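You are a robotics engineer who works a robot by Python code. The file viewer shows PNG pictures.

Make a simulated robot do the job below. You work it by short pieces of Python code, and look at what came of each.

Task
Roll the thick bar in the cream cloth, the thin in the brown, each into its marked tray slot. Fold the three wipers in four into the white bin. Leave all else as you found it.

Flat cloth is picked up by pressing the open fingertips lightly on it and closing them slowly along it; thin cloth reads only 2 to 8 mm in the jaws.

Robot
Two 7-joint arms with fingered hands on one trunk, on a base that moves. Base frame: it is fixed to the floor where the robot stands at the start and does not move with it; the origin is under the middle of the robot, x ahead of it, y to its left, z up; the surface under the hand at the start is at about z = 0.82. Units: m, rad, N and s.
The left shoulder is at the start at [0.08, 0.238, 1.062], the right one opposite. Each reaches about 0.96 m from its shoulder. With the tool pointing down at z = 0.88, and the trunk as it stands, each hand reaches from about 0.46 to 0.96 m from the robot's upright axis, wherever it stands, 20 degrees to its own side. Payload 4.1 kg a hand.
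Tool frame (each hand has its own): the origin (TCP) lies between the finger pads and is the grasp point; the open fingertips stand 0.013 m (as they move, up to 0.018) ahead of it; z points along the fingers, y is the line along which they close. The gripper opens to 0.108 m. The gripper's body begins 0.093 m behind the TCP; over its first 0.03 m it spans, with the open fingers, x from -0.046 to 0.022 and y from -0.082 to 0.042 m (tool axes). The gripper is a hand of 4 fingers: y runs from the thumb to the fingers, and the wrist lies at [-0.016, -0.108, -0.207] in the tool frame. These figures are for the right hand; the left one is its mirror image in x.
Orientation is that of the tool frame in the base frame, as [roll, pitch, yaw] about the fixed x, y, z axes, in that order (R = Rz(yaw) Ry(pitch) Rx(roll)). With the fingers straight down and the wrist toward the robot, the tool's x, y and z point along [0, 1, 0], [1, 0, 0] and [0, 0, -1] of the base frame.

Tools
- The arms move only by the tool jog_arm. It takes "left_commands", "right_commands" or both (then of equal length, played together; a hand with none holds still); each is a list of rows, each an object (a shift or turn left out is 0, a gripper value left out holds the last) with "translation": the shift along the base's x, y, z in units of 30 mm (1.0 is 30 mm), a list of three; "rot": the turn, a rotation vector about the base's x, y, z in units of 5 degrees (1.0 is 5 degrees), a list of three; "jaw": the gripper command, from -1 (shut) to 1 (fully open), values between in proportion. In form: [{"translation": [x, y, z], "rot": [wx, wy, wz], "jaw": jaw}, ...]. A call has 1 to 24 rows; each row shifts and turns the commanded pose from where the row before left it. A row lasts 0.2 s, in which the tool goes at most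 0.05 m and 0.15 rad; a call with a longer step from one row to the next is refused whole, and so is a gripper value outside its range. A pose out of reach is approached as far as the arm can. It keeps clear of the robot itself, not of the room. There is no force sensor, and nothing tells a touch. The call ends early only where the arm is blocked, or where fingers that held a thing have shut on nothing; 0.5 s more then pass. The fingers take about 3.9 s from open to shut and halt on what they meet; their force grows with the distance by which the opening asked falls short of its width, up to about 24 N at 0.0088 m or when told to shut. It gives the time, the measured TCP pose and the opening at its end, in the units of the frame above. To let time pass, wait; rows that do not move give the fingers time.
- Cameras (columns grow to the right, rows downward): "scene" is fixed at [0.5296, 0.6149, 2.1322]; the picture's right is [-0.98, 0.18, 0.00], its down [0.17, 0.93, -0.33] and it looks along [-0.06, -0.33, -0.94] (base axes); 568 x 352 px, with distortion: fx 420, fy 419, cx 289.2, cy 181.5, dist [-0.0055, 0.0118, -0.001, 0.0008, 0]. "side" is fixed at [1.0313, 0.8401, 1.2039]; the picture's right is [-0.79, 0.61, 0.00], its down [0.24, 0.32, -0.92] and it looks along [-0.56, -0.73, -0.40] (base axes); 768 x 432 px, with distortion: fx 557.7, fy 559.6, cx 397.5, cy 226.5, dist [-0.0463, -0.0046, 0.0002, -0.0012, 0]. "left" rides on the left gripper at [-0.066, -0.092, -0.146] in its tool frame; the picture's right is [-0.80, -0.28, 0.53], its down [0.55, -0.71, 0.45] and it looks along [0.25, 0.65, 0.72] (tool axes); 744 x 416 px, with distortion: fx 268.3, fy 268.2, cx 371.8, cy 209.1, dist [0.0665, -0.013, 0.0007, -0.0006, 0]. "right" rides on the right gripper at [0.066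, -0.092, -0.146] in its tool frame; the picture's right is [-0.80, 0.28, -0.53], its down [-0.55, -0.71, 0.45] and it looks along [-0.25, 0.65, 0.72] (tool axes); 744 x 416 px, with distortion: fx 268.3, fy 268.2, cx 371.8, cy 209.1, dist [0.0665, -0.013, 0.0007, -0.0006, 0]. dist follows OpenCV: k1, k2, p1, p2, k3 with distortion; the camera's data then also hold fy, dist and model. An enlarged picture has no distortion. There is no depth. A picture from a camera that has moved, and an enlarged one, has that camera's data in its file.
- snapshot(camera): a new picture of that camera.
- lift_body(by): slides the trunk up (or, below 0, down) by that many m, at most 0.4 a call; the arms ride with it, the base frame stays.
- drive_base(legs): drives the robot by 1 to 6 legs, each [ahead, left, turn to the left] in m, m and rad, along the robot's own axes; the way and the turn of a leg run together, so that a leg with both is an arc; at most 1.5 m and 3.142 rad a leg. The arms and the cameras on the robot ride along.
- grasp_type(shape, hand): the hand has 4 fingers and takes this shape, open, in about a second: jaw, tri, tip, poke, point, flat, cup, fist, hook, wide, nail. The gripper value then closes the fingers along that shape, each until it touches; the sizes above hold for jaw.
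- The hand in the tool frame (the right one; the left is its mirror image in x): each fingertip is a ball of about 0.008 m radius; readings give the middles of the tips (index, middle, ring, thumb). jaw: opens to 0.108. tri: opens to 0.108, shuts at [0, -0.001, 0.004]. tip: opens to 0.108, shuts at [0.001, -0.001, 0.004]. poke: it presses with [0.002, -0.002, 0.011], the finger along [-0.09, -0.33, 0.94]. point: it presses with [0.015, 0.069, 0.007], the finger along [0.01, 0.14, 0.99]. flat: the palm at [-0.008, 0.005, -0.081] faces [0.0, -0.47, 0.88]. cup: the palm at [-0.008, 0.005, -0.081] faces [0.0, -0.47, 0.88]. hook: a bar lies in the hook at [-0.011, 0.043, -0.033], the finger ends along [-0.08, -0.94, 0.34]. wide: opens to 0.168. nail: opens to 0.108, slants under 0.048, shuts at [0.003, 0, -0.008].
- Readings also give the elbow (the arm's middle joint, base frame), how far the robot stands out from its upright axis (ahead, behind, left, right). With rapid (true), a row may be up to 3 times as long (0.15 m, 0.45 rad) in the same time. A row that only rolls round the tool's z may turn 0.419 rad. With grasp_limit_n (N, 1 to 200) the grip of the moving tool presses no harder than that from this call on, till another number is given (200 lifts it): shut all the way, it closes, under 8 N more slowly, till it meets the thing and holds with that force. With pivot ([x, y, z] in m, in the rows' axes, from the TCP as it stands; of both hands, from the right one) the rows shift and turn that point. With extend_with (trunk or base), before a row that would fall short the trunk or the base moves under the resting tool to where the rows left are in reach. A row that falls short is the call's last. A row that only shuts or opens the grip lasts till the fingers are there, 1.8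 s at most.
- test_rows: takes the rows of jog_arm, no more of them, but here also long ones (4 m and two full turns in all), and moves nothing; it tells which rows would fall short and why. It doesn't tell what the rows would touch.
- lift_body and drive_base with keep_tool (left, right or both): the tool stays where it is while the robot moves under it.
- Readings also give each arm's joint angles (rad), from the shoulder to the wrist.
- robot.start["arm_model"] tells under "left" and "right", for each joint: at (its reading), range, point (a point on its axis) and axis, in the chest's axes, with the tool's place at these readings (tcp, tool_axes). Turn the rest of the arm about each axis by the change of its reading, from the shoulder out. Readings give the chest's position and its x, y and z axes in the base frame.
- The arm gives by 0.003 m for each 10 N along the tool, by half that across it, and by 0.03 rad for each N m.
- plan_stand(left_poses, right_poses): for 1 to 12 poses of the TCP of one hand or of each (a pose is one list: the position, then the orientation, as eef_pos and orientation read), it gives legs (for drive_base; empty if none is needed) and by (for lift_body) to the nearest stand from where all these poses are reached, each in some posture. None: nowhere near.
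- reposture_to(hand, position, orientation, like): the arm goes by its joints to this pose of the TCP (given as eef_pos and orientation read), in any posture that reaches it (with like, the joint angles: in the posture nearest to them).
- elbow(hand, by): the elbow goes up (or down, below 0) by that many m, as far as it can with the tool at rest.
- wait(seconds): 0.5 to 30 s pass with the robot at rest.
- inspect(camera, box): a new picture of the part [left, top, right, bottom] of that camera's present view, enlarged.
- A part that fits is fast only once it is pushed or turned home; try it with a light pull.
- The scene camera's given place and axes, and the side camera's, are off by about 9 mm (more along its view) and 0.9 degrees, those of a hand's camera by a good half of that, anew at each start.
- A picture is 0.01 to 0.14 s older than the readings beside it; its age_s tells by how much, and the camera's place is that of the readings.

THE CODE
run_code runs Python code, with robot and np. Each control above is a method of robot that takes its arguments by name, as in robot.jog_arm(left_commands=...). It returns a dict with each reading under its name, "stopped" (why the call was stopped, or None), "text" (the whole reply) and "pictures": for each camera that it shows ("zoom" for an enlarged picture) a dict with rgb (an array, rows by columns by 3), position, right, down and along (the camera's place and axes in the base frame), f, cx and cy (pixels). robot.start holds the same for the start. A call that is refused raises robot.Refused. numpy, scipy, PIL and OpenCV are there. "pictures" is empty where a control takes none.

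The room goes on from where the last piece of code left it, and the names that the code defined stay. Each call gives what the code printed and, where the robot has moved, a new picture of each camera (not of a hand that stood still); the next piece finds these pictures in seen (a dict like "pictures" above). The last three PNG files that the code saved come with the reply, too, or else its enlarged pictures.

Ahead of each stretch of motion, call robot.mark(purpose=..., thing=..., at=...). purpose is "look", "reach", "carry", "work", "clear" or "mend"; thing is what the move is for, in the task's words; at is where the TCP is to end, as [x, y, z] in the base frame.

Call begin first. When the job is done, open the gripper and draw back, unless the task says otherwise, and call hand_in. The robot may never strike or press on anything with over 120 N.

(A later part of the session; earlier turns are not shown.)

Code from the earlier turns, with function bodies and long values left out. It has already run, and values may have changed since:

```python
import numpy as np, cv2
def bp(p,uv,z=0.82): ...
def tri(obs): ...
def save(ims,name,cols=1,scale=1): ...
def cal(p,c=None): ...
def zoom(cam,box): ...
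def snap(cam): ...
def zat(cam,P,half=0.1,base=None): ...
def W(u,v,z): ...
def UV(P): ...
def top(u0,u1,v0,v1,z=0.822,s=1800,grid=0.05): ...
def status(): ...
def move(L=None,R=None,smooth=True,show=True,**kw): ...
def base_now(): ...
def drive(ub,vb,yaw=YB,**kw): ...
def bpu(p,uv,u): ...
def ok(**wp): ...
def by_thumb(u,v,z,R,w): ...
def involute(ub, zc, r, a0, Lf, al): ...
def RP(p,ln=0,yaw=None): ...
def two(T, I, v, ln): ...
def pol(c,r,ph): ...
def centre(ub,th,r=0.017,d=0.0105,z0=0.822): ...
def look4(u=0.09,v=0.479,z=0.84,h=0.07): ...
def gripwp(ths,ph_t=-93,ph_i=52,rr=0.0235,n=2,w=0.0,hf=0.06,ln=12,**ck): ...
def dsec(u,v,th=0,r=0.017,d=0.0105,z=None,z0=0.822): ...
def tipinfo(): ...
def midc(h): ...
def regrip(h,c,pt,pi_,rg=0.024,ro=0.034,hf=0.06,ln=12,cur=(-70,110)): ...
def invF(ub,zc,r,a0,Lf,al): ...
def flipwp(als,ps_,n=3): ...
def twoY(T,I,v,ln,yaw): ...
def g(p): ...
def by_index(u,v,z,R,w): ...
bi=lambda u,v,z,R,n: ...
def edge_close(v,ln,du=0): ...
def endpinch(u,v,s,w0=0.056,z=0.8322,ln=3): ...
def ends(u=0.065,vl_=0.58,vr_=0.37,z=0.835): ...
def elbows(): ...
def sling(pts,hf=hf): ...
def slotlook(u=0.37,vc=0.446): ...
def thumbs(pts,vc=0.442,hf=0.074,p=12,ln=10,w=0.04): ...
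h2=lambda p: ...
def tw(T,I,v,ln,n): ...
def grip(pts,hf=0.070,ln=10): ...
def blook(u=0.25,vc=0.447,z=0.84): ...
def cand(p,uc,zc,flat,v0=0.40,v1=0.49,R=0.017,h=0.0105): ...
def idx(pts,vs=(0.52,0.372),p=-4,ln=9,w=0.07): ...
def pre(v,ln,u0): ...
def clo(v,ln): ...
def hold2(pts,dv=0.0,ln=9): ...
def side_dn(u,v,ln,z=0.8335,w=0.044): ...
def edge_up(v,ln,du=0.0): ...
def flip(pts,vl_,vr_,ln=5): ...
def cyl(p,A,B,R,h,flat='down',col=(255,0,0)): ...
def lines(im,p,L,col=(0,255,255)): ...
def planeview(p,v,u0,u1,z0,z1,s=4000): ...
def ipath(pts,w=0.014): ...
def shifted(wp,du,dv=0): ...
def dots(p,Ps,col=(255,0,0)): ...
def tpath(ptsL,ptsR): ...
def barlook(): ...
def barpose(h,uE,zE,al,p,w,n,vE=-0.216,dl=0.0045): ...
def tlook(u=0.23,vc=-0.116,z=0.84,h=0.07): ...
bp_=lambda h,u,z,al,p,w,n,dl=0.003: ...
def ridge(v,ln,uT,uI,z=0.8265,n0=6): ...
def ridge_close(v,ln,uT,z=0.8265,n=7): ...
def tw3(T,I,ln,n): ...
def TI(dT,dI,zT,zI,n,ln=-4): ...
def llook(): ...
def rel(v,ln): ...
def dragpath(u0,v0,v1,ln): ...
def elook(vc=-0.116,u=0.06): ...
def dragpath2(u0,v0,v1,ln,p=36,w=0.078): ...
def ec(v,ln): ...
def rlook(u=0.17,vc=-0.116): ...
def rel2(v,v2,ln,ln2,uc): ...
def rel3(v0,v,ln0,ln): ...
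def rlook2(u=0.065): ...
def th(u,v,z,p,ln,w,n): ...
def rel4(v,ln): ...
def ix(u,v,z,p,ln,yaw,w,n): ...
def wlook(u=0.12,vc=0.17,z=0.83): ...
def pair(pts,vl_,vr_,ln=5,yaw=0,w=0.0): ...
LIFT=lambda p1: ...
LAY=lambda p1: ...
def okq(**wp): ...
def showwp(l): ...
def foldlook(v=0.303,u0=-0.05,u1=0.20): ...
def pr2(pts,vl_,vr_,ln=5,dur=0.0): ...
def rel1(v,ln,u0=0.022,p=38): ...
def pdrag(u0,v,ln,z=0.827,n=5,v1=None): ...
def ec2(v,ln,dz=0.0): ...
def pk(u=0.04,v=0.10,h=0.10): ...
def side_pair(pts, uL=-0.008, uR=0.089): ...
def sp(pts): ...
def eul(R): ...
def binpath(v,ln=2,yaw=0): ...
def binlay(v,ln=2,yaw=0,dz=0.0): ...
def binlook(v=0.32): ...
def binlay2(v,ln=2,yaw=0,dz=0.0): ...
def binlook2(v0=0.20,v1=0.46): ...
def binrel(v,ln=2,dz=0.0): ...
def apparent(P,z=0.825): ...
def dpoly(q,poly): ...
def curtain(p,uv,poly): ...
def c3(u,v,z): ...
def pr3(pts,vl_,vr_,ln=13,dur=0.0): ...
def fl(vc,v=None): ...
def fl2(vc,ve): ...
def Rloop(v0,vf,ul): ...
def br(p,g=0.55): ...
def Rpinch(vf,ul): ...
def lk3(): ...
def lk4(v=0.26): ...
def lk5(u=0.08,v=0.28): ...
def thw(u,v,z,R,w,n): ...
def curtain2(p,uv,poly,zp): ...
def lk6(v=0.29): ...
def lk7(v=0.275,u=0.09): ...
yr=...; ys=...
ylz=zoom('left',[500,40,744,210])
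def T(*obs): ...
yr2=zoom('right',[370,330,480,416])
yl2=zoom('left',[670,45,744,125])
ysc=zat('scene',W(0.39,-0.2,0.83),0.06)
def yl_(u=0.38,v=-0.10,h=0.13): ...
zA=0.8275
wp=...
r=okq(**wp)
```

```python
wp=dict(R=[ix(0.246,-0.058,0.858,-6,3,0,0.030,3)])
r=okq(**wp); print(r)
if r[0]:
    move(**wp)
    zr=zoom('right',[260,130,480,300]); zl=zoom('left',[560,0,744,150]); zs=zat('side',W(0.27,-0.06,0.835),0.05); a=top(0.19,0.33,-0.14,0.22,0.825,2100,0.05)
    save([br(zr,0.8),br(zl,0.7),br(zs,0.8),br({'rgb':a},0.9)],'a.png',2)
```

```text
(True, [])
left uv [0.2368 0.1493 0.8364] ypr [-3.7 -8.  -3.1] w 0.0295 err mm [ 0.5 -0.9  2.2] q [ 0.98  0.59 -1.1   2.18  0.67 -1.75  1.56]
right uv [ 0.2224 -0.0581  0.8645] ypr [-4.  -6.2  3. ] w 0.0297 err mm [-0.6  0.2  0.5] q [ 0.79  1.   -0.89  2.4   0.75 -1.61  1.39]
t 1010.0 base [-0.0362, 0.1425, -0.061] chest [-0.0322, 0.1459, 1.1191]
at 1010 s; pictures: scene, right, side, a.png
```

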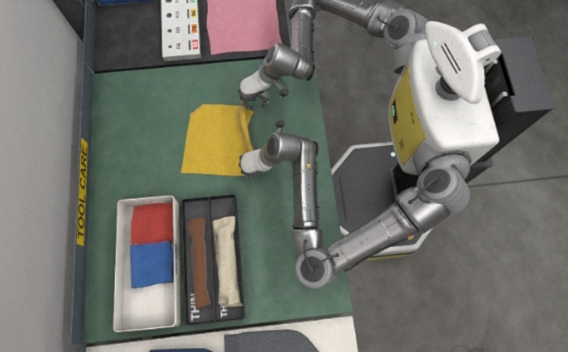

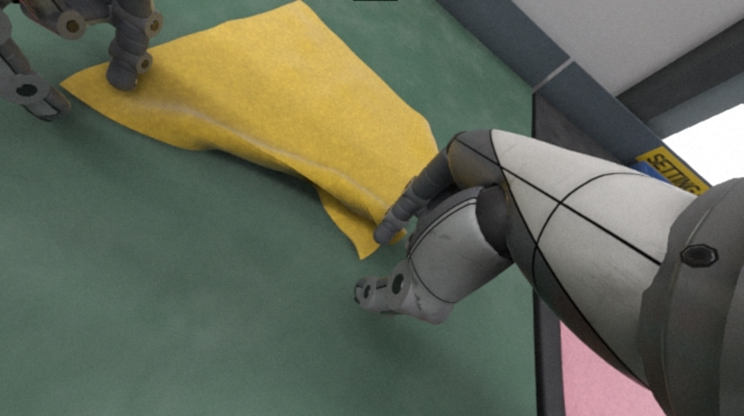

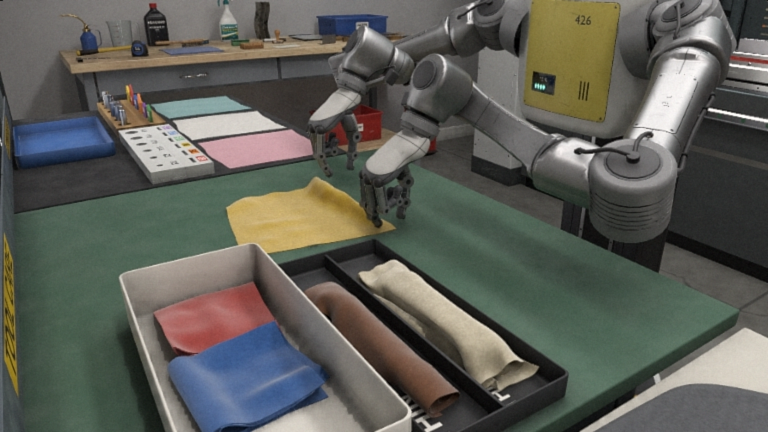

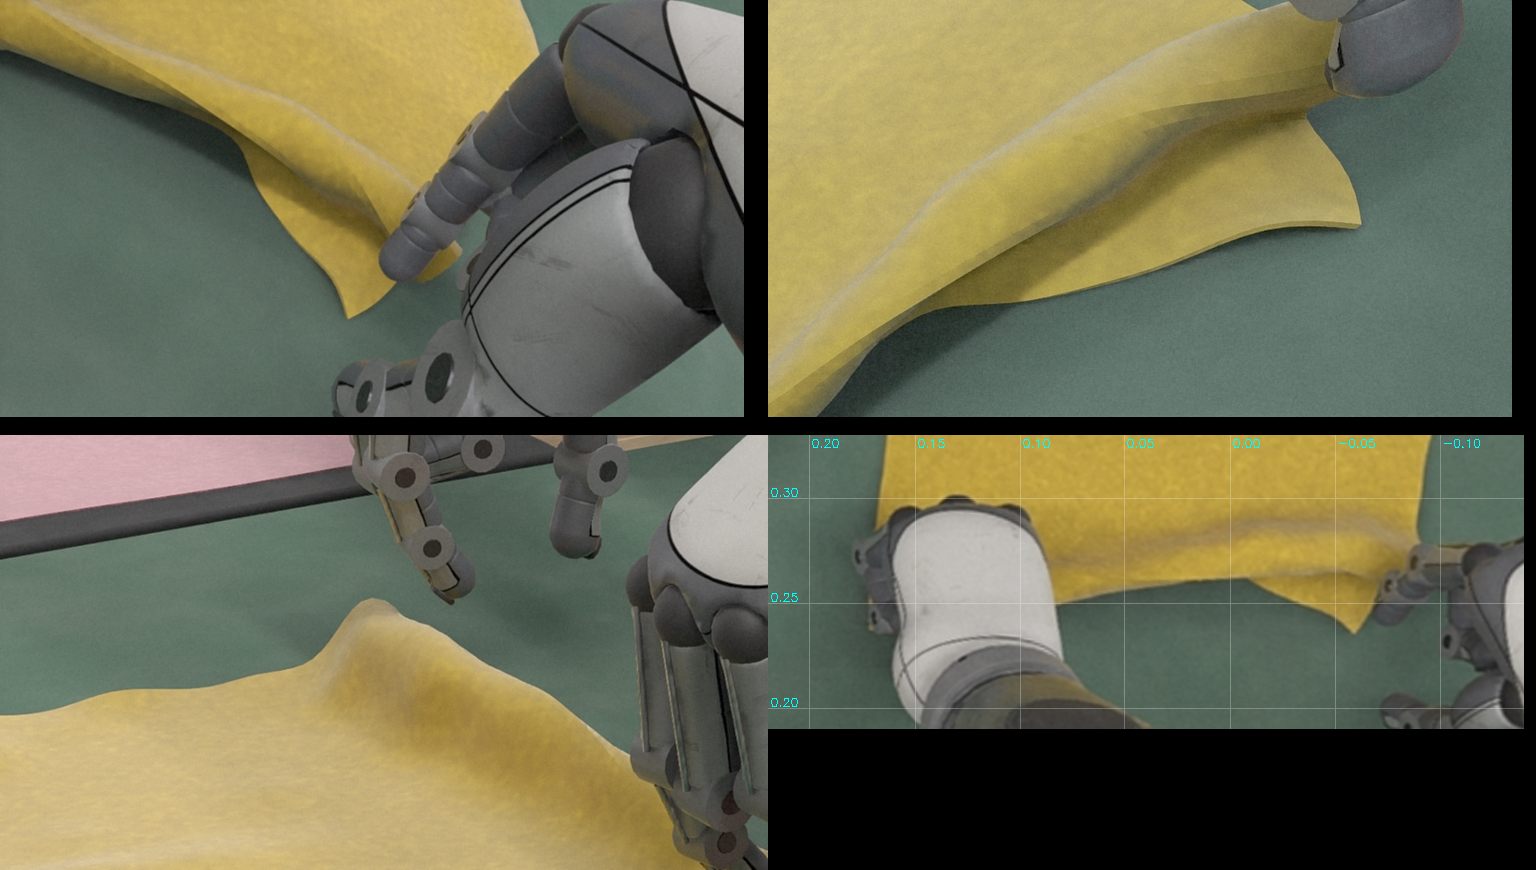

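```python
zA=0.8278
def ydrag():
    return dict(
     R=[ix(0.248,-0.058,0.842,-8,3,-12,0.030,2),ix(0.248,-0.058,zA,-8,3,-12,0.030,2),ix(0.195,-0.064,zA,-6,3,6,0.030,4),ix(0.10,-0.058,zA,-4,4,8,0.040,5),ix(0.030,-0.052,zA,0,5,8,0.055,4)],
     L=[ix(0.258,0.150,zA,-8,-3,0,0.028,4),ix(0.240,0.150,zA,-7,-3,1,0.028,4),ix(0.118,0.156,zA,-4,-4,6,0.040,5),ix(0.043,0.162,zA,0,-5,6,0.055,4)])
b,Rn,th_=base_now(); bu=UV(b); print(bu)
for ub,vb in[(-0.60,0.06),(-0.62,0.06)]:
    du,dv=bu[0]-ub,bu[1]-vb
    w_=ydrag()
    w_['R']=[(w_['R'][0][0],w_['R'][0][1],0.03,10)]+w_['R']; w_['L']=[(w_['L'][0][0],w_['L'][0][1],0.03,10)]+w_['L']
    w_['R']+=[ix(0.0,-0.05,zA,38,6,0,0.078,8)]+ec2(-0.05,6); w_['L']+=[ix(0.0,0.16,zA,38,-6,0,0.078,8)]+ec2(0.16,-6)
    w_['R']+=[(W(0.03,-0.05,1.075),RP(22,6),0,10)]; w_['L']+=[(W(0.03,0.16,1.075),RP(22,-6),0,10)]
    s=shifted(w_,du,dv)
    # coarse test: waypoints only
    for h in 'LR':
        s[h]=[(P,R_,w,1) for P,R_,w,n in s[h] if P is not None]
    print(ub,vb,okq(**s,smooth=False))
```

```text
[-0.315   0.1217  0.    ]
-0.6 0.06 (True, ['too fast left 0.2916 0.672', 'too fast right 0.2956 0.676', 'too fast left 0.2916 0.672', 'too fast right 0.2956 0.676'])
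-0.62 0.06 (True, ['too fast left 0.3112 0.672', 'too fast right 0.3151 0.676', 'too fast left 0.3112 0.672', 'too fast right 0.3151 0.676'])
at 1010 s; pictures: scene, side
```

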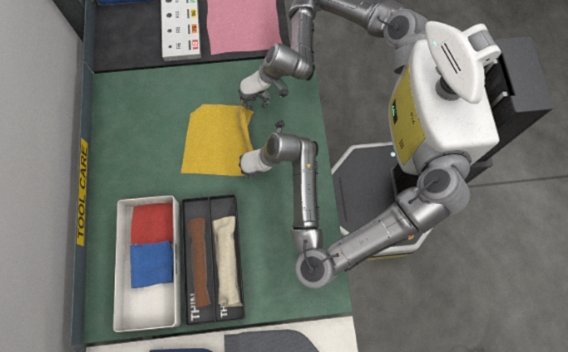

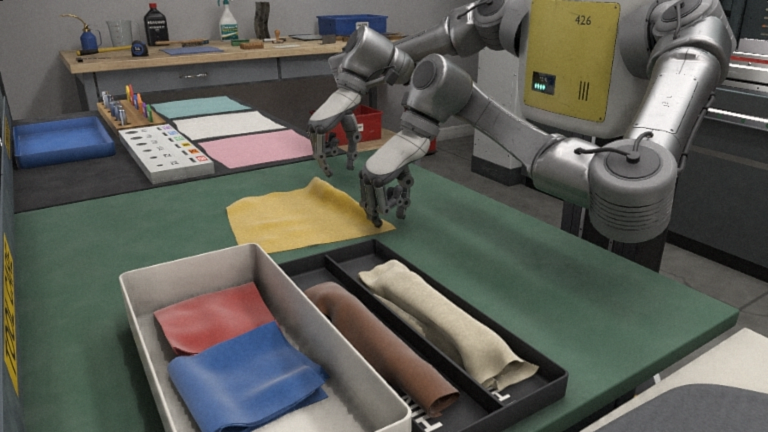

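```python
robot.mark(purpose='work',thing='yellow wiper',at=W(0.0,0.16,0.83).tolist())
drive(-0.605,0.06,keep_tool='both'); status(); tipinfo(); elbows()
zr=zoom('right',[260,130,480,300]); a=top(0.17,0.52,-0.14,0.22,0.825,1900,0.05); save([br({'rgb':a},0.9),br(zr,0.8)],'a.png',2)
```

```text
base uv [-0.6035  0.0685  0.    ] -4.182591904455009
left uv [0.2388 0.1487 0.8366] ypr [-3.8 -7.8 -3. ] w 0.0299 err mm [0. 0. 0.] q [ 1.26  0.42 -1.04  1.03  0.91 -1.2   0.87]
right uv [ 0.2239 -0.0585  0.8647] ypr [-4.5 -5.9  2.9] w 0.0297 err mm [0. 0. 0.] q [ 1.21  0.53 -0.97  1.22  0.86 -1.27  0.9 ]
t 1016.5 base [-0.3276, 0.1087, -0.073] chest [-0.3225, 0.1066, 1.1194]
left idx [0.2606 0.1478 0.8295] th [0.2154 0.1498 0.8368] dist 45.8 mid [0.238  0.1488 0.8332]
right idx [ 0.2464 -0.0582  0.8579] th [ 0.1998 -0.0599  0.8642] dist 47.1 mid [ 0.2231 -0.059   0.861 ]
left elbow [-0.1416  0.3483  1.041 ]
right elbow [-0.1556 -0.265   1.038 ]
at 1017 s; pictures: scene, side, a.png
```

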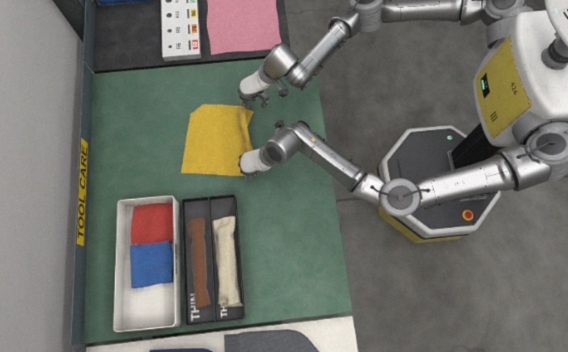

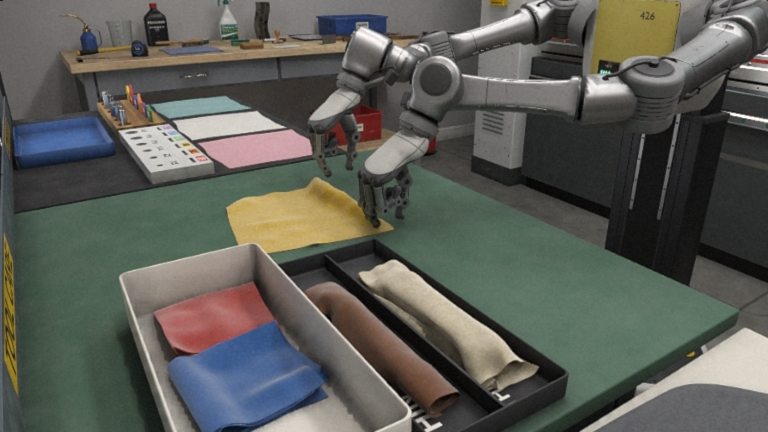

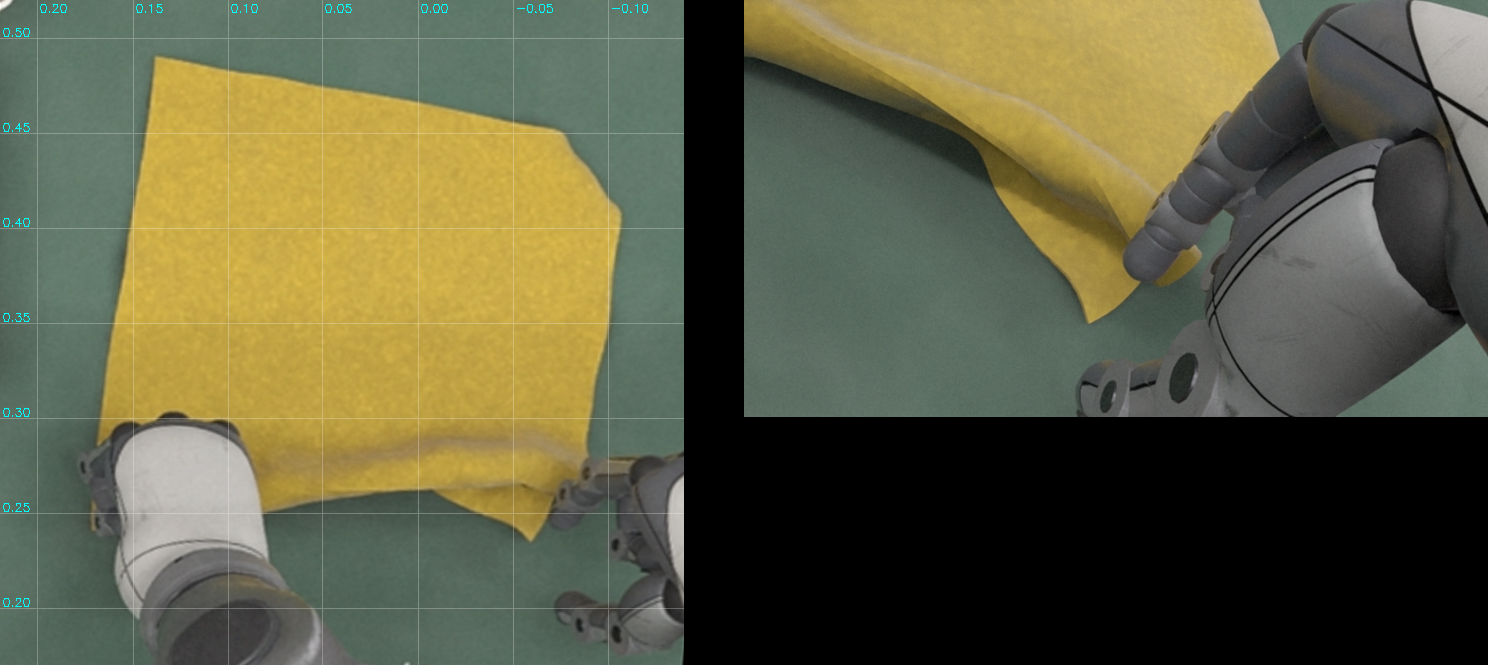

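```python
wp=dict(
     R=[ix(0.247,-0.057,0.842,-8,3,-10,0.030,2),ix(0.248,-0.057,zA,-8,3,-10,0.030,2),ix(0.195,-0.064,zA,-6,3,6,0.030,4),ix(0.105,-0.060,zA,-4,4,8,0.034,5),ix(0.040,-0.056,zA,-2,5,8,0.040,4)],
     L=[ix(0.260,0.148,0.8285,-8,-3,0,0.028,4),ix(0.243,0.149,0.8285,-7,-3,1,0.028,4),ix(0.125,0.154,0.8285,-4,-4,6,0.034,5),ix(0.053,0.158,0.8285,-2,-5,6,0.040,4)])
r=okq(**wp); print(r)
def ylk(u=0.03,vl=0.17,vr=-0.07):
    a=top(u-0.08,u+0.29,vr-0.08,vl+0.08,0.823,1800,0.05); zl=zoom('left',[290,170,560,370]); zr=zoom('right',[190,170,460,370])
    zs=zat('side',W(u+0.08,(vl+vr)/2,0.83),0.11)
    save([br({'rgb':a},0.9),br(zs,0.8)],'a.png',2); save([br(zl,0.7),br(zr,0.8)],'b.png',2); return zl,zr,zs
if r[0]:
    move(**wp); tipinfo(); zl,zr,zs=ylk()
```

```text
(True, [])
left uv [0.0243 0.1556 0.8343] ypr [ 2.4 -1.7 -4.8] w 0.0416 err mm [-0.5  0.3  1.2] q [ 0.92  0.71 -1.04  2.07  0.56 -1.6   1.49]
right uv [ 0.0112 -0.0603  0.8339] ypr [ 3.9 -1.9  5.3] w 0.0427 err mm [-0.8  0.   1.5] q [ 0.83  0.82 -0.95  2.13  0.64 -1.42  1.2 ]
t 1020.4 base [-0.3274, 0.1087, -0.073] chest [-0.3238, 0.1066, 1.1185]
left idx [0.053  0.1586 0.8294] th [-0.0046  0.1549  0.832 ] dist 57.8 mid [0.0242 0.1568 0.8307]
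right idx [ 0.0397 -0.0562  0.8289] th [-0.0162 -0.0666  0.8311] dist 56.9 mid [ 0.0118 -0.0614  0.83  ]
at 1020 s; pictures: scene, right, left, side, a.png, b.png
```

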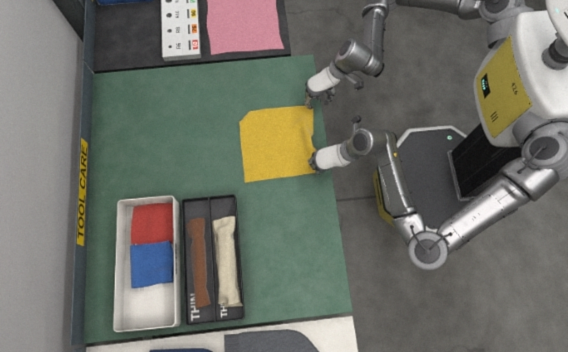

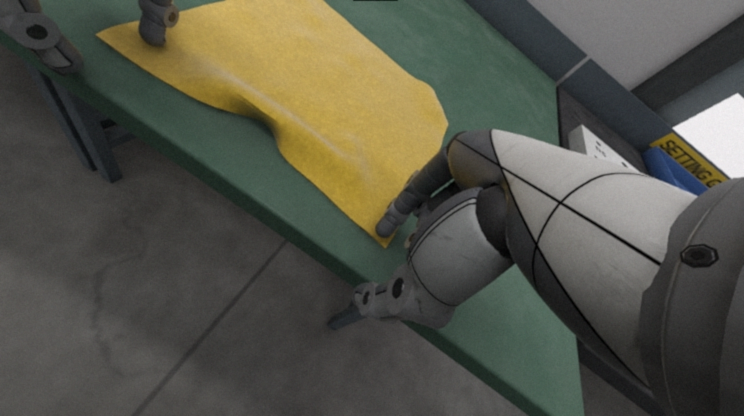

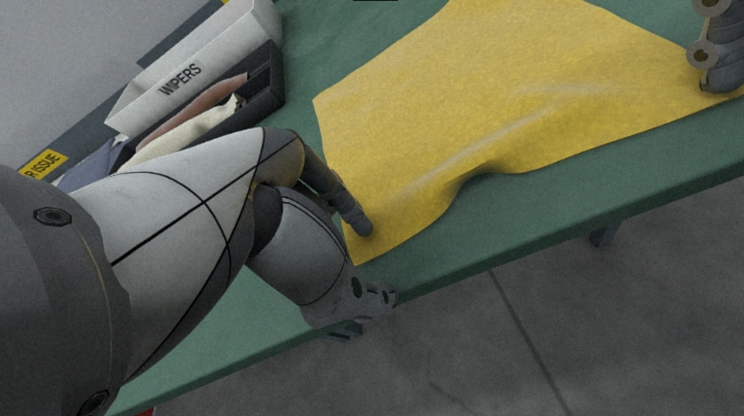

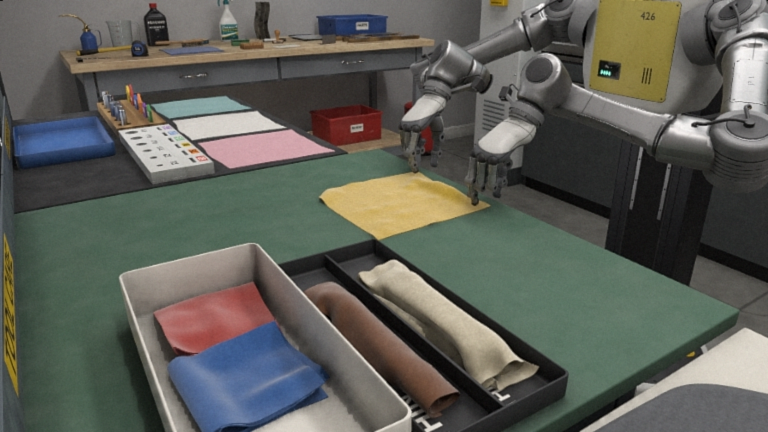

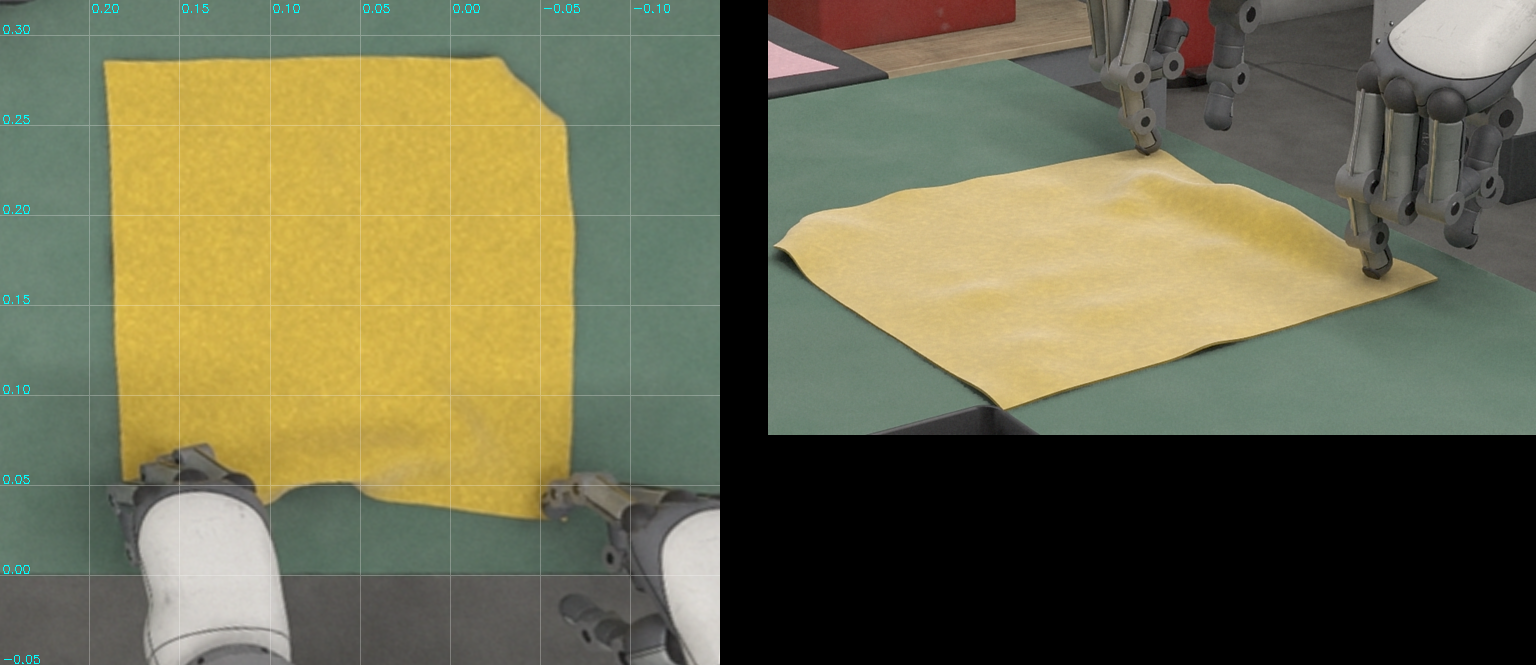

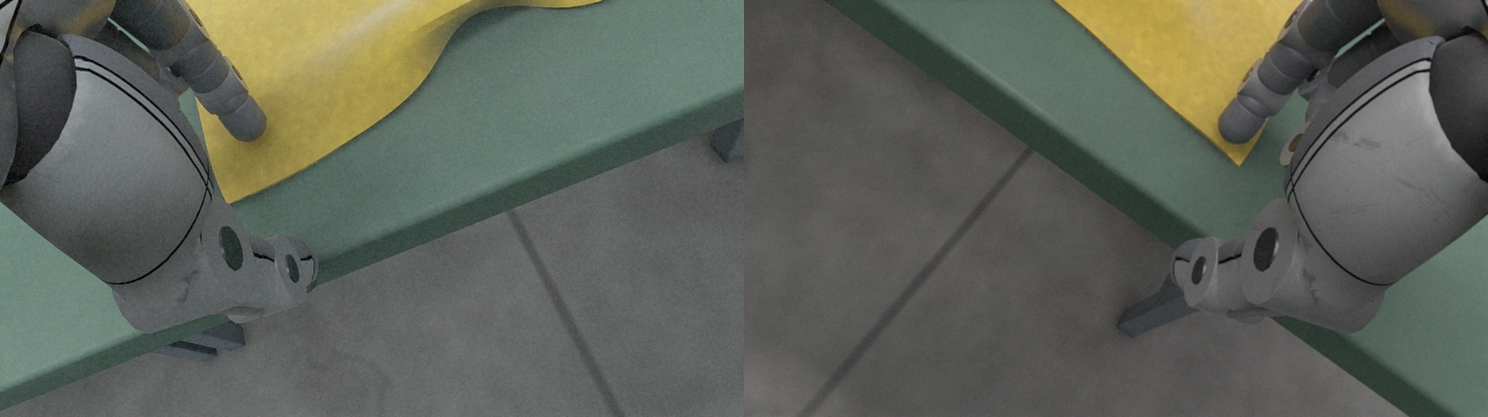

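```python
def B_(p,uv,z=0.8225): return UV(bp(cal(p),uv,z)[0]).round(4)
print('A',B_(zl,(228,202)),'edge',B_(zl,(330,155)),B_(zl,(400,105)),'A side',B_(zs,(669,279)))
print('B',B_(zr,(1241-744,165)),'edge',B_(zr,(1150-744,88)),B_(zr,(1062-744,5)))
print('bench edge L',B_(zl,(500,182),0.82),'R',B_(zr,(1000-744,100),0.82))
```

```text
A [0.0321 0.1736 0.8225] edge [0.0326 0.1329 0.8225] [0.039  0.1049 0.8225] A side [0.0322 0.1791 0.8225]
B [ 0.0328 -0.0667  0.8225] edge [ 0.0362 -0.0231  0.8225] [0.0425 0.0204 0.8225]
bench edge L [0.0032 0.0879 0.82  ] R [-0.001   0.0131  0.82  ]
at 1020 s; pictures: none, as the robot has not moved
```

```python
def ed(v0,v1,ln,u0=0.052):
    return [ix(u0,v0,0.840,8,ln,0,0.062,3),ix(u0,v0,0.840,36,ln,0,0.078,5),ix(u0,v0,0.8275,38,ln,0,0.078,2),ix(0.008,v1,0.8275,38,ln,0,0.078,4),ix(-0.001,v1,0.828,40,ln,0,0.078,2)]
wp=dict(L=ed(0.155,0.157,-6),R=ed(-0.051,-0.053,6))
r=okq(**wp); print(r)
if r[0]:
    move(**wp); tipinfo(); zl,zr,zs=ylk(0.0)
```

```text
(True, [])
left uv [-0.0406  0.1575  0.8012] ypr [-7.7 40.3 -4.4] w 0.0763 err mm [-0.9  0.2  1. ] q [ 0.54  0.74 -1.31  2.13 -0.67 -1.36  1.67]
right uv [-0.0408 -0.0529  0.801 ] ypr [ 0.1 40.   4.6] w 0.0792 err mm [-1.   0.5  0.8] q [ 0.4   0.74 -1.15  2.14 -0.69 -1.23  1.57]
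t 1024.1 base [-0.3274, 0.1087, -0.073] chest [-0.325, 0.107, 1.1192]
left idx [-0.0031  0.1558  0.8279] th [-0.0743  0.1622  0.7685] dist 92.9 mid [-0.0387  0.159   0.7982]
right idx [-0.0025 -0.0533  0.8269] th [-0.0746 -0.0571  0.7676] dist 93.4 mid [-0.0386 -0.0552  0.7972]
at 1024 s; pictures: scene, right, left, side, a.png, b.png
```

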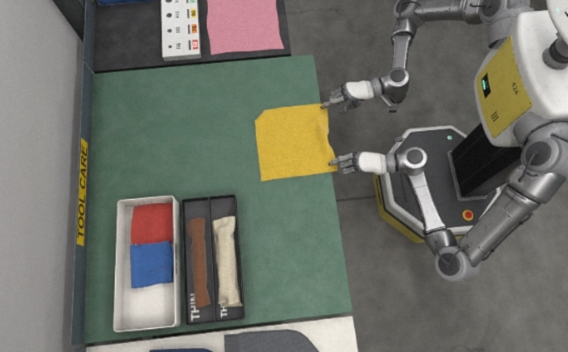

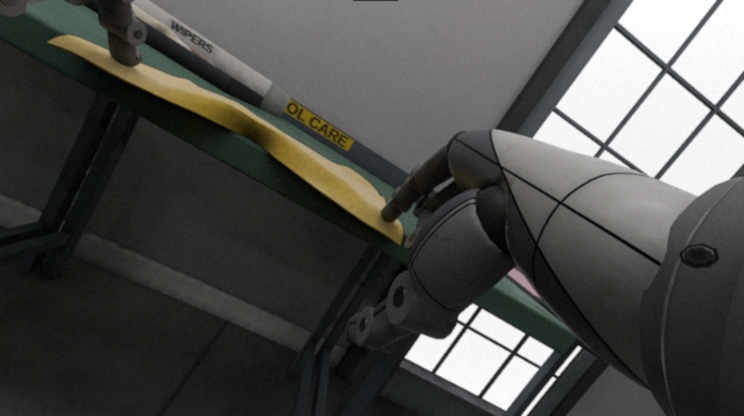

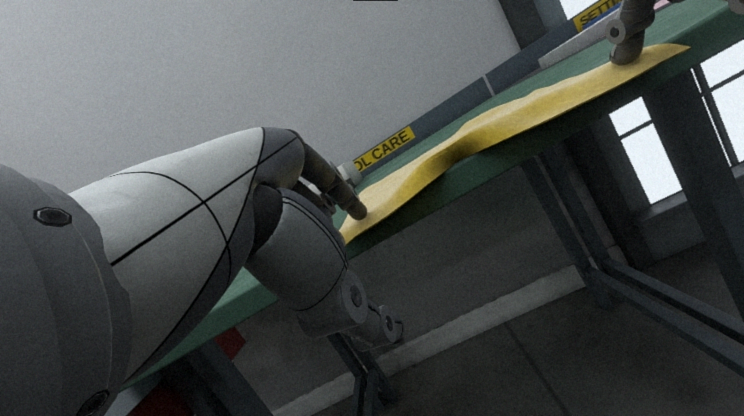

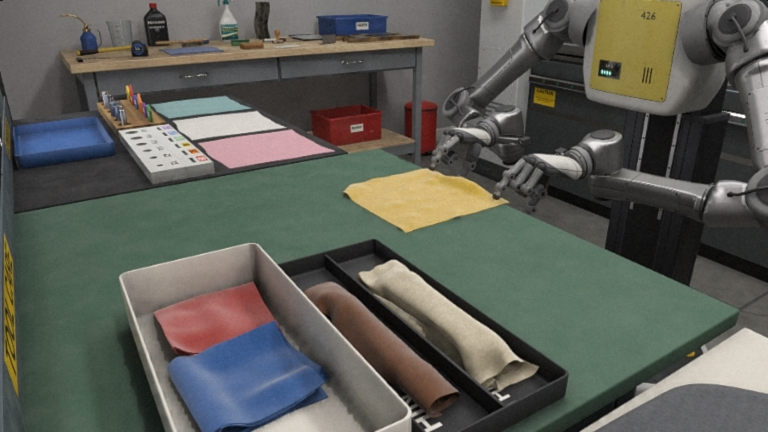

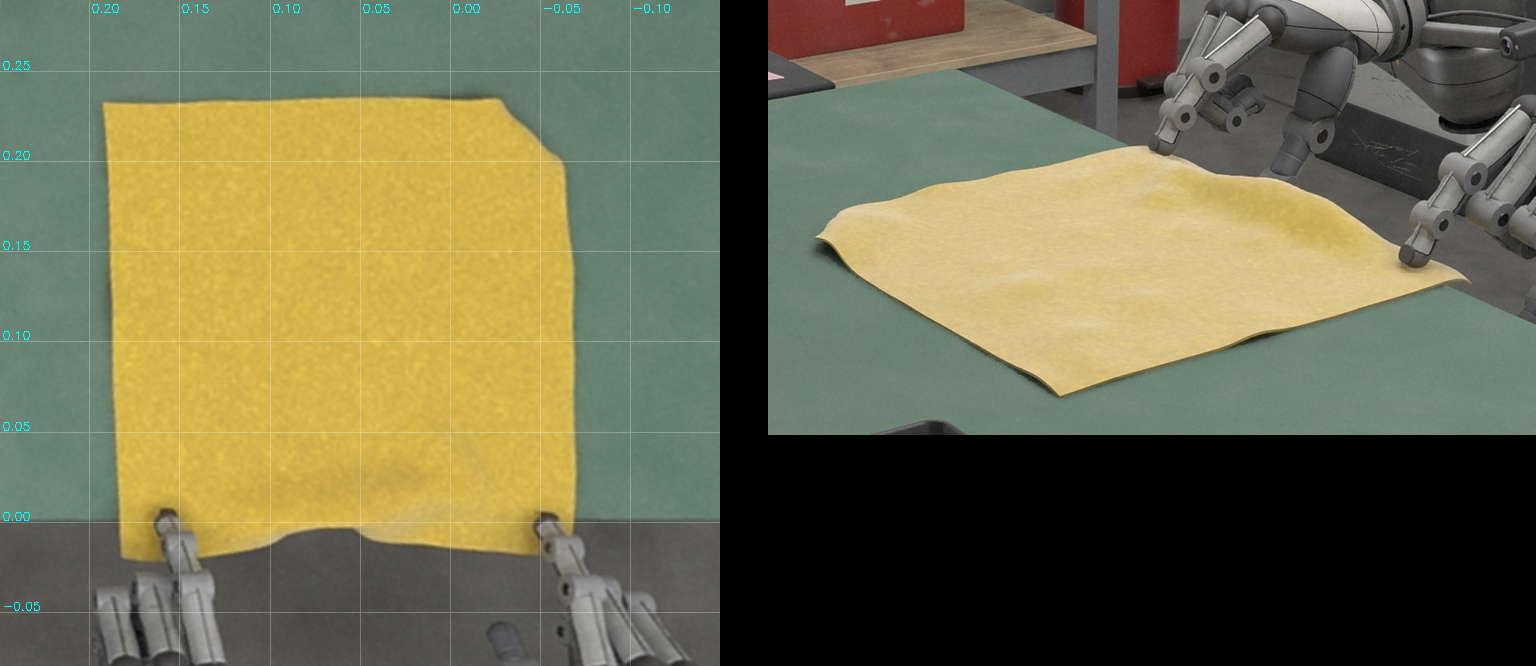

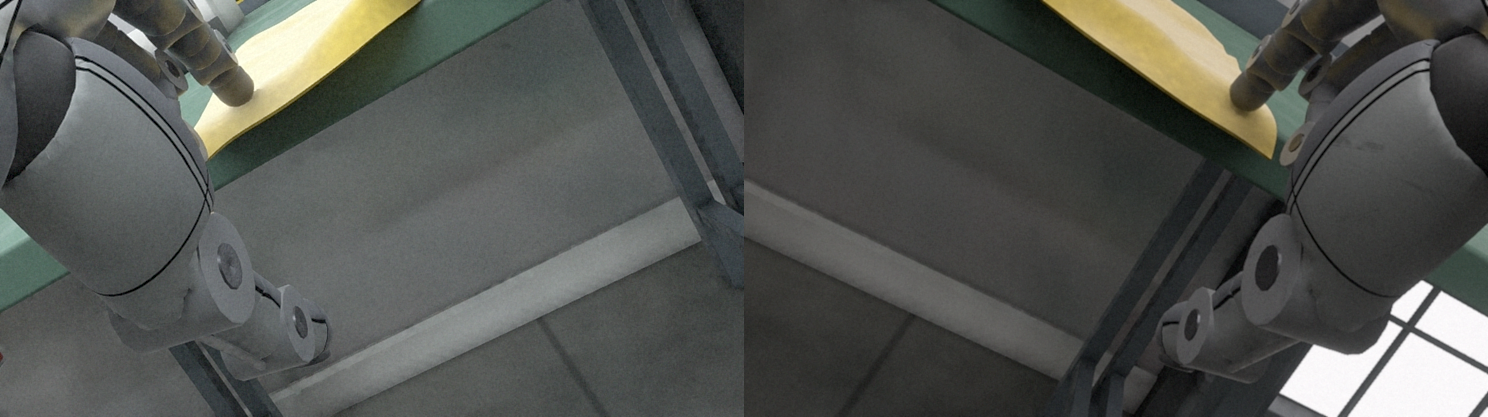

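```python
vl,vr=0.157,-0.053
wp=dict(L=ec2(vl,-6,0.002),R=ec2(vr,6,0.002))
r=okq(**wp); print(r)
if r[0]:
    robot.mark(purpose='reach',thing='yellow wiper',at=wp['L'][-2][0].tolist())
    move(**wp); tipinfo(); zl,zr,zs=ylk(0.0)
```

```text
(True, [])
left uv [-0.0082  0.1576  0.8306] ypr [-8.6 55.3 -3.2] w 0.0 err mm [-0.2  0.6 -0.4] q [ 0.55  0.72 -1.3   1.99 -0.95 -1.3   1.8 ]
right uv [-0.0087 -0.0531  0.8315] ypr [ 1.1 55.   3.4] w 0.0 err mm [-0.7 -0.1  0.5] q [ 0.4   0.73 -1.11  2.   -0.99 -1.12  1.74]
t 1028.6 base [-0.3274, 0.1087, -0.073] chest [-0.3244, 0.1069, 1.119]
left idx [-0.0038  0.1533  0.8307] th [-0.0101  0.1555  0.8208] dist 11.9 mid [-0.007   0.1544  0.8258]
right idx [-0.0013 -0.0499  0.8327] th [-0.0112 -0.0514  0.8212] dist 15.2 mid [-0.0062 -0.0506  0.827 ]
at 1029 s; pictures: scene, right, left, side, a.png, b.png
```

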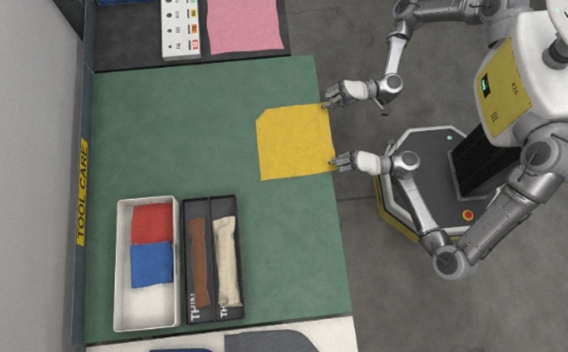

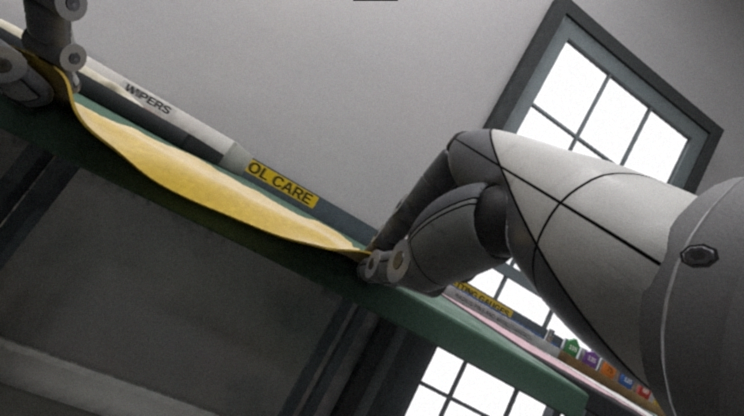

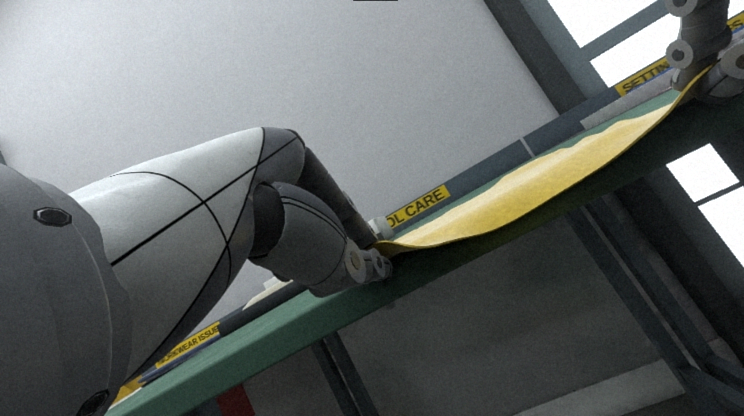

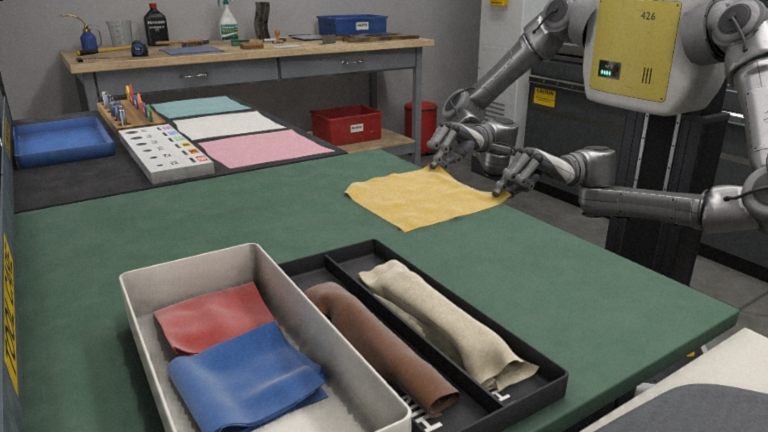

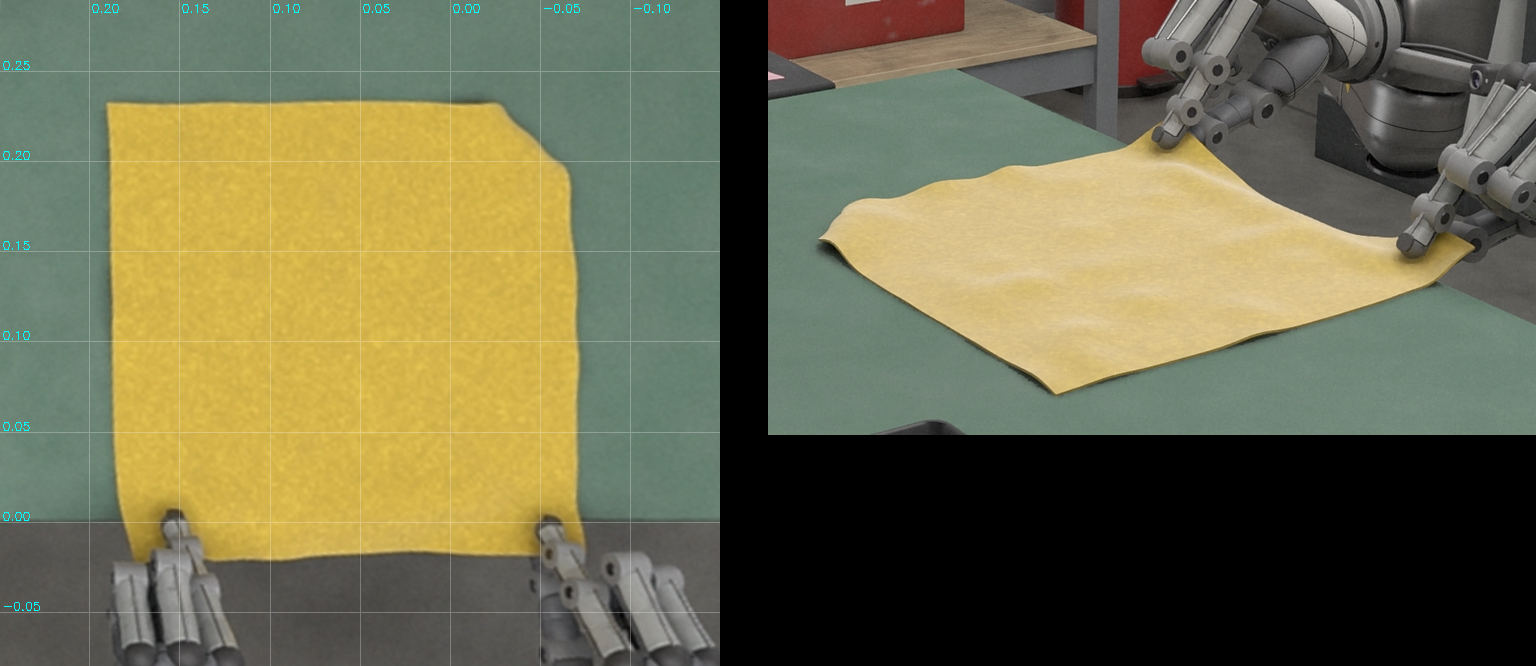

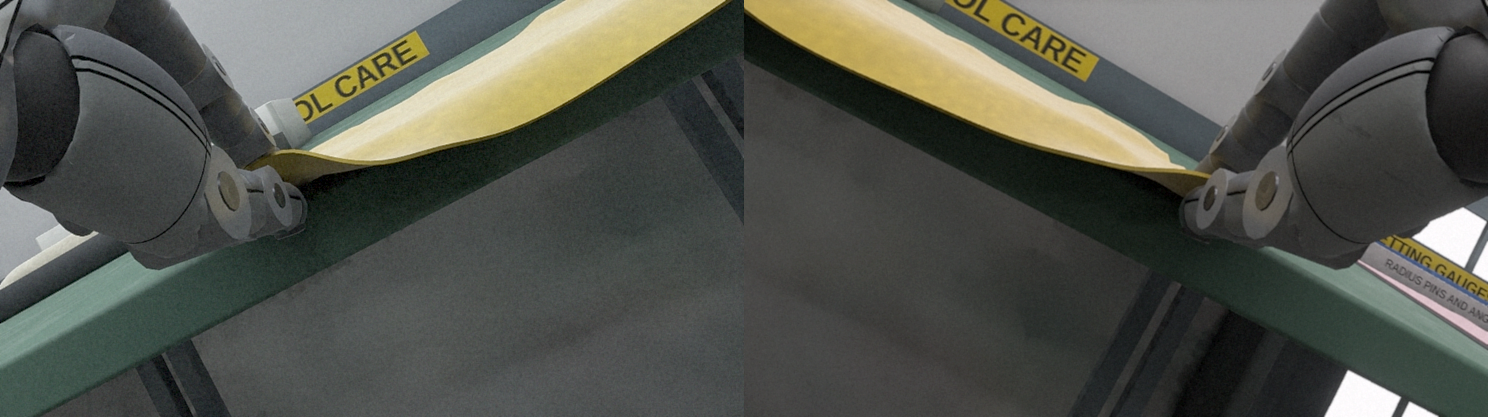

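```python
wp=pr2([(-0.004,0.862,50,2),(0.022,0.94,41,3),(0.046,1.02,30,3),(0.052,1.072,22,3)],vl,vr,6)
r=okq(**wp); print(r)
def hang(u=0.05,v=0.05):
    zs=zat('side',W(u,v,0.94),0.17); zl=snap('left'); zr=snap('right'); a=top(-0.10,0.28,v-0.22,v+0.22,0.823,1500,0.05)
    save([br(zs,0.8),br({'rgb':a},0.9)],'a.png',2); return zs,zl,zr
if r[0]:
    robot.mark(purpose='work',thing='yellow wiper',at=wp['L'][-1][0].tolist())
    move(**wp); tipinfo(); zs,zl,zr=hang()
```

```text
(True, [])
left uv [0.0522 0.1568 1.0726] ypr [-6.3 22.3 -5.7] w 0.0 err mm [ 0.2 -0.2  0.6] q [ 1.14  0.78 -0.81  2.23  0.51 -1.69  1.34]
right uv [ 0.0517 -0.0528  1.0728] ypr [-1.4 22.1  5.7] w 0.0 err mm [-0.2  0.3  0.8] q [ 1.07  0.78 -0.72  2.24  0.52 -1.69  1.25]
t 1032.2 base [-0.3275, 0.1087, -0.073] chest [-0.323, 0.1069, 1.1184]
left idx [0.0594 0.1547 1.07  ] th [0.0452 0.1557 1.0657] dist 14.9 mid [0.0523 0.1552 1.0678]
right idx [ 0.0561 -0.0496  1.071 ] th [ 0.0465 -0.0516  1.0664] dist 10.8 mid [ 0.0513 -0.0506  1.0687]
at 1035 s; pictures: scene, right, left, side, a.png
```

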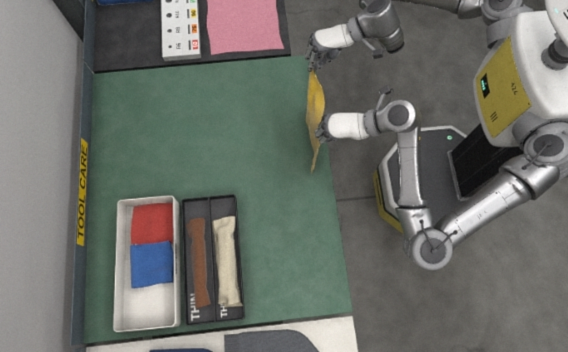

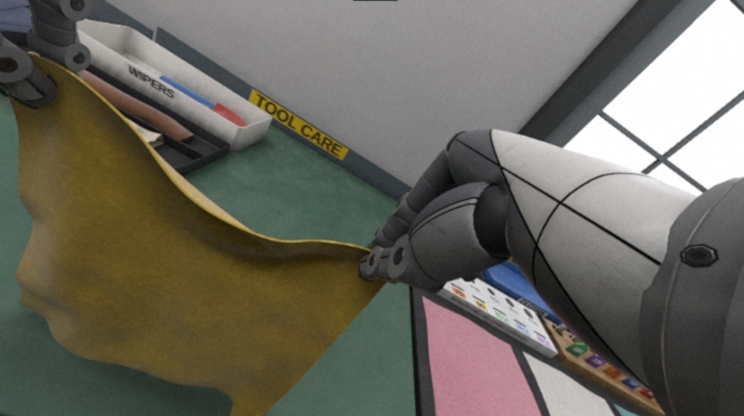

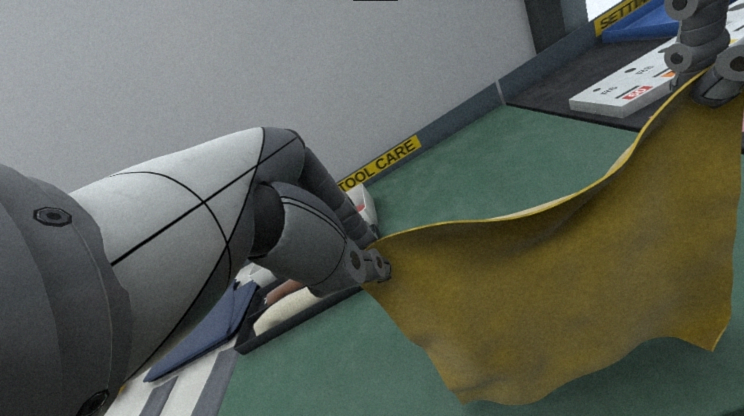

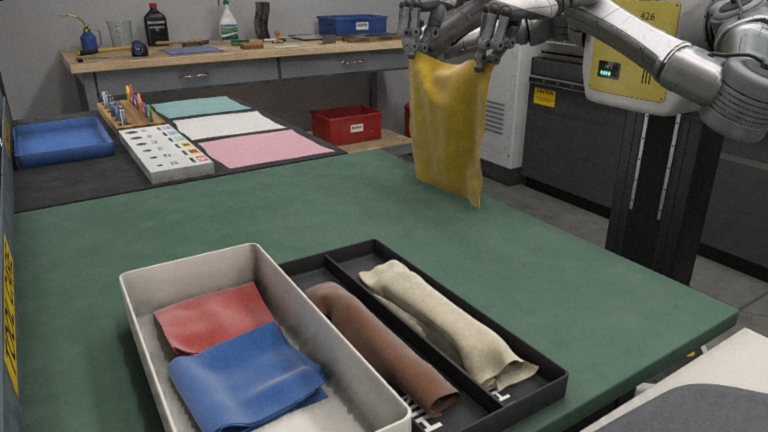

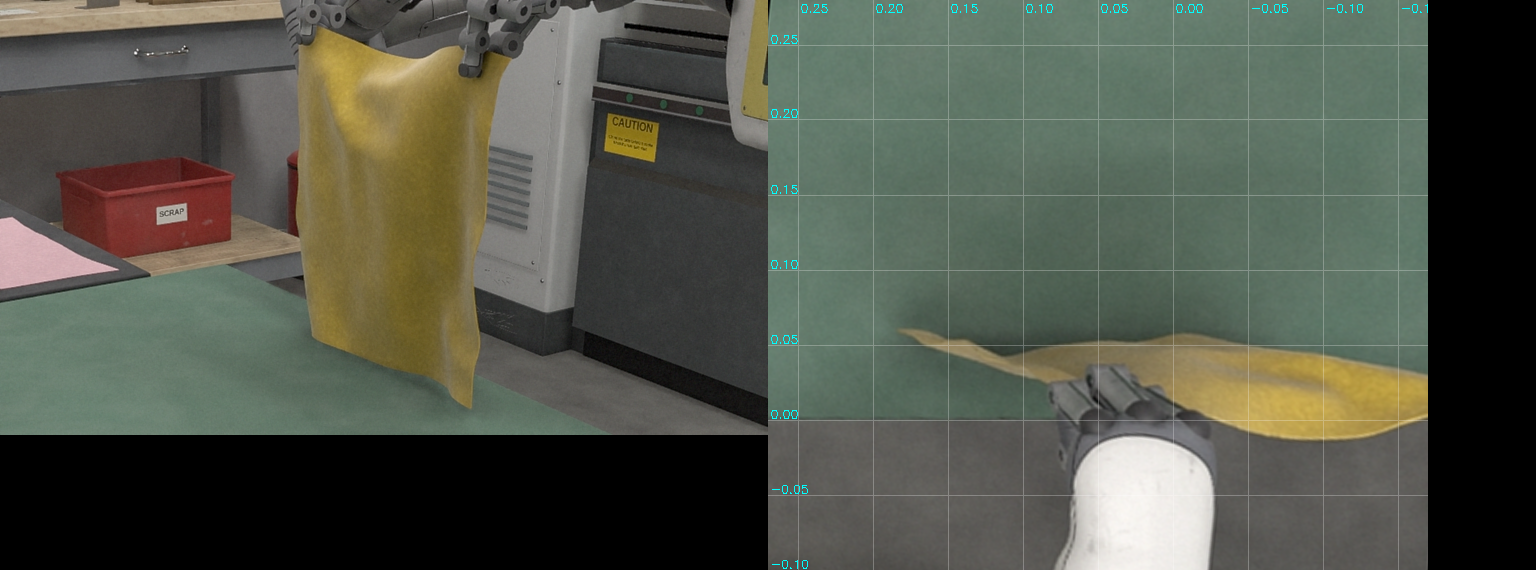

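```python
zl1=zoom('left',[600,270,744,400]); zl2=zoom('left',[400,310,600,416]); zr1=zoom('right',[140,330,320,416]); zs1=zat('side',W(0.05,0.05,0.85),0.075)
save([br(zl1,0.6),br(zl2,0.6),br(zr1,0.6),br(zs1,0.8)],'a.png',2)
print(T((zs,(471,408)),(zl,(463,405))), T((zs,(313,336)),(zl,(714,351))))
```

```text
(array([0.0668, 0.1844, 0.8285]), array([0.002, 0.002])) (array([ 0.0453, -0.0466,  0.814 ]), array([0.0014, 0.0014]))
at 1036 s; pictures: a.png
```

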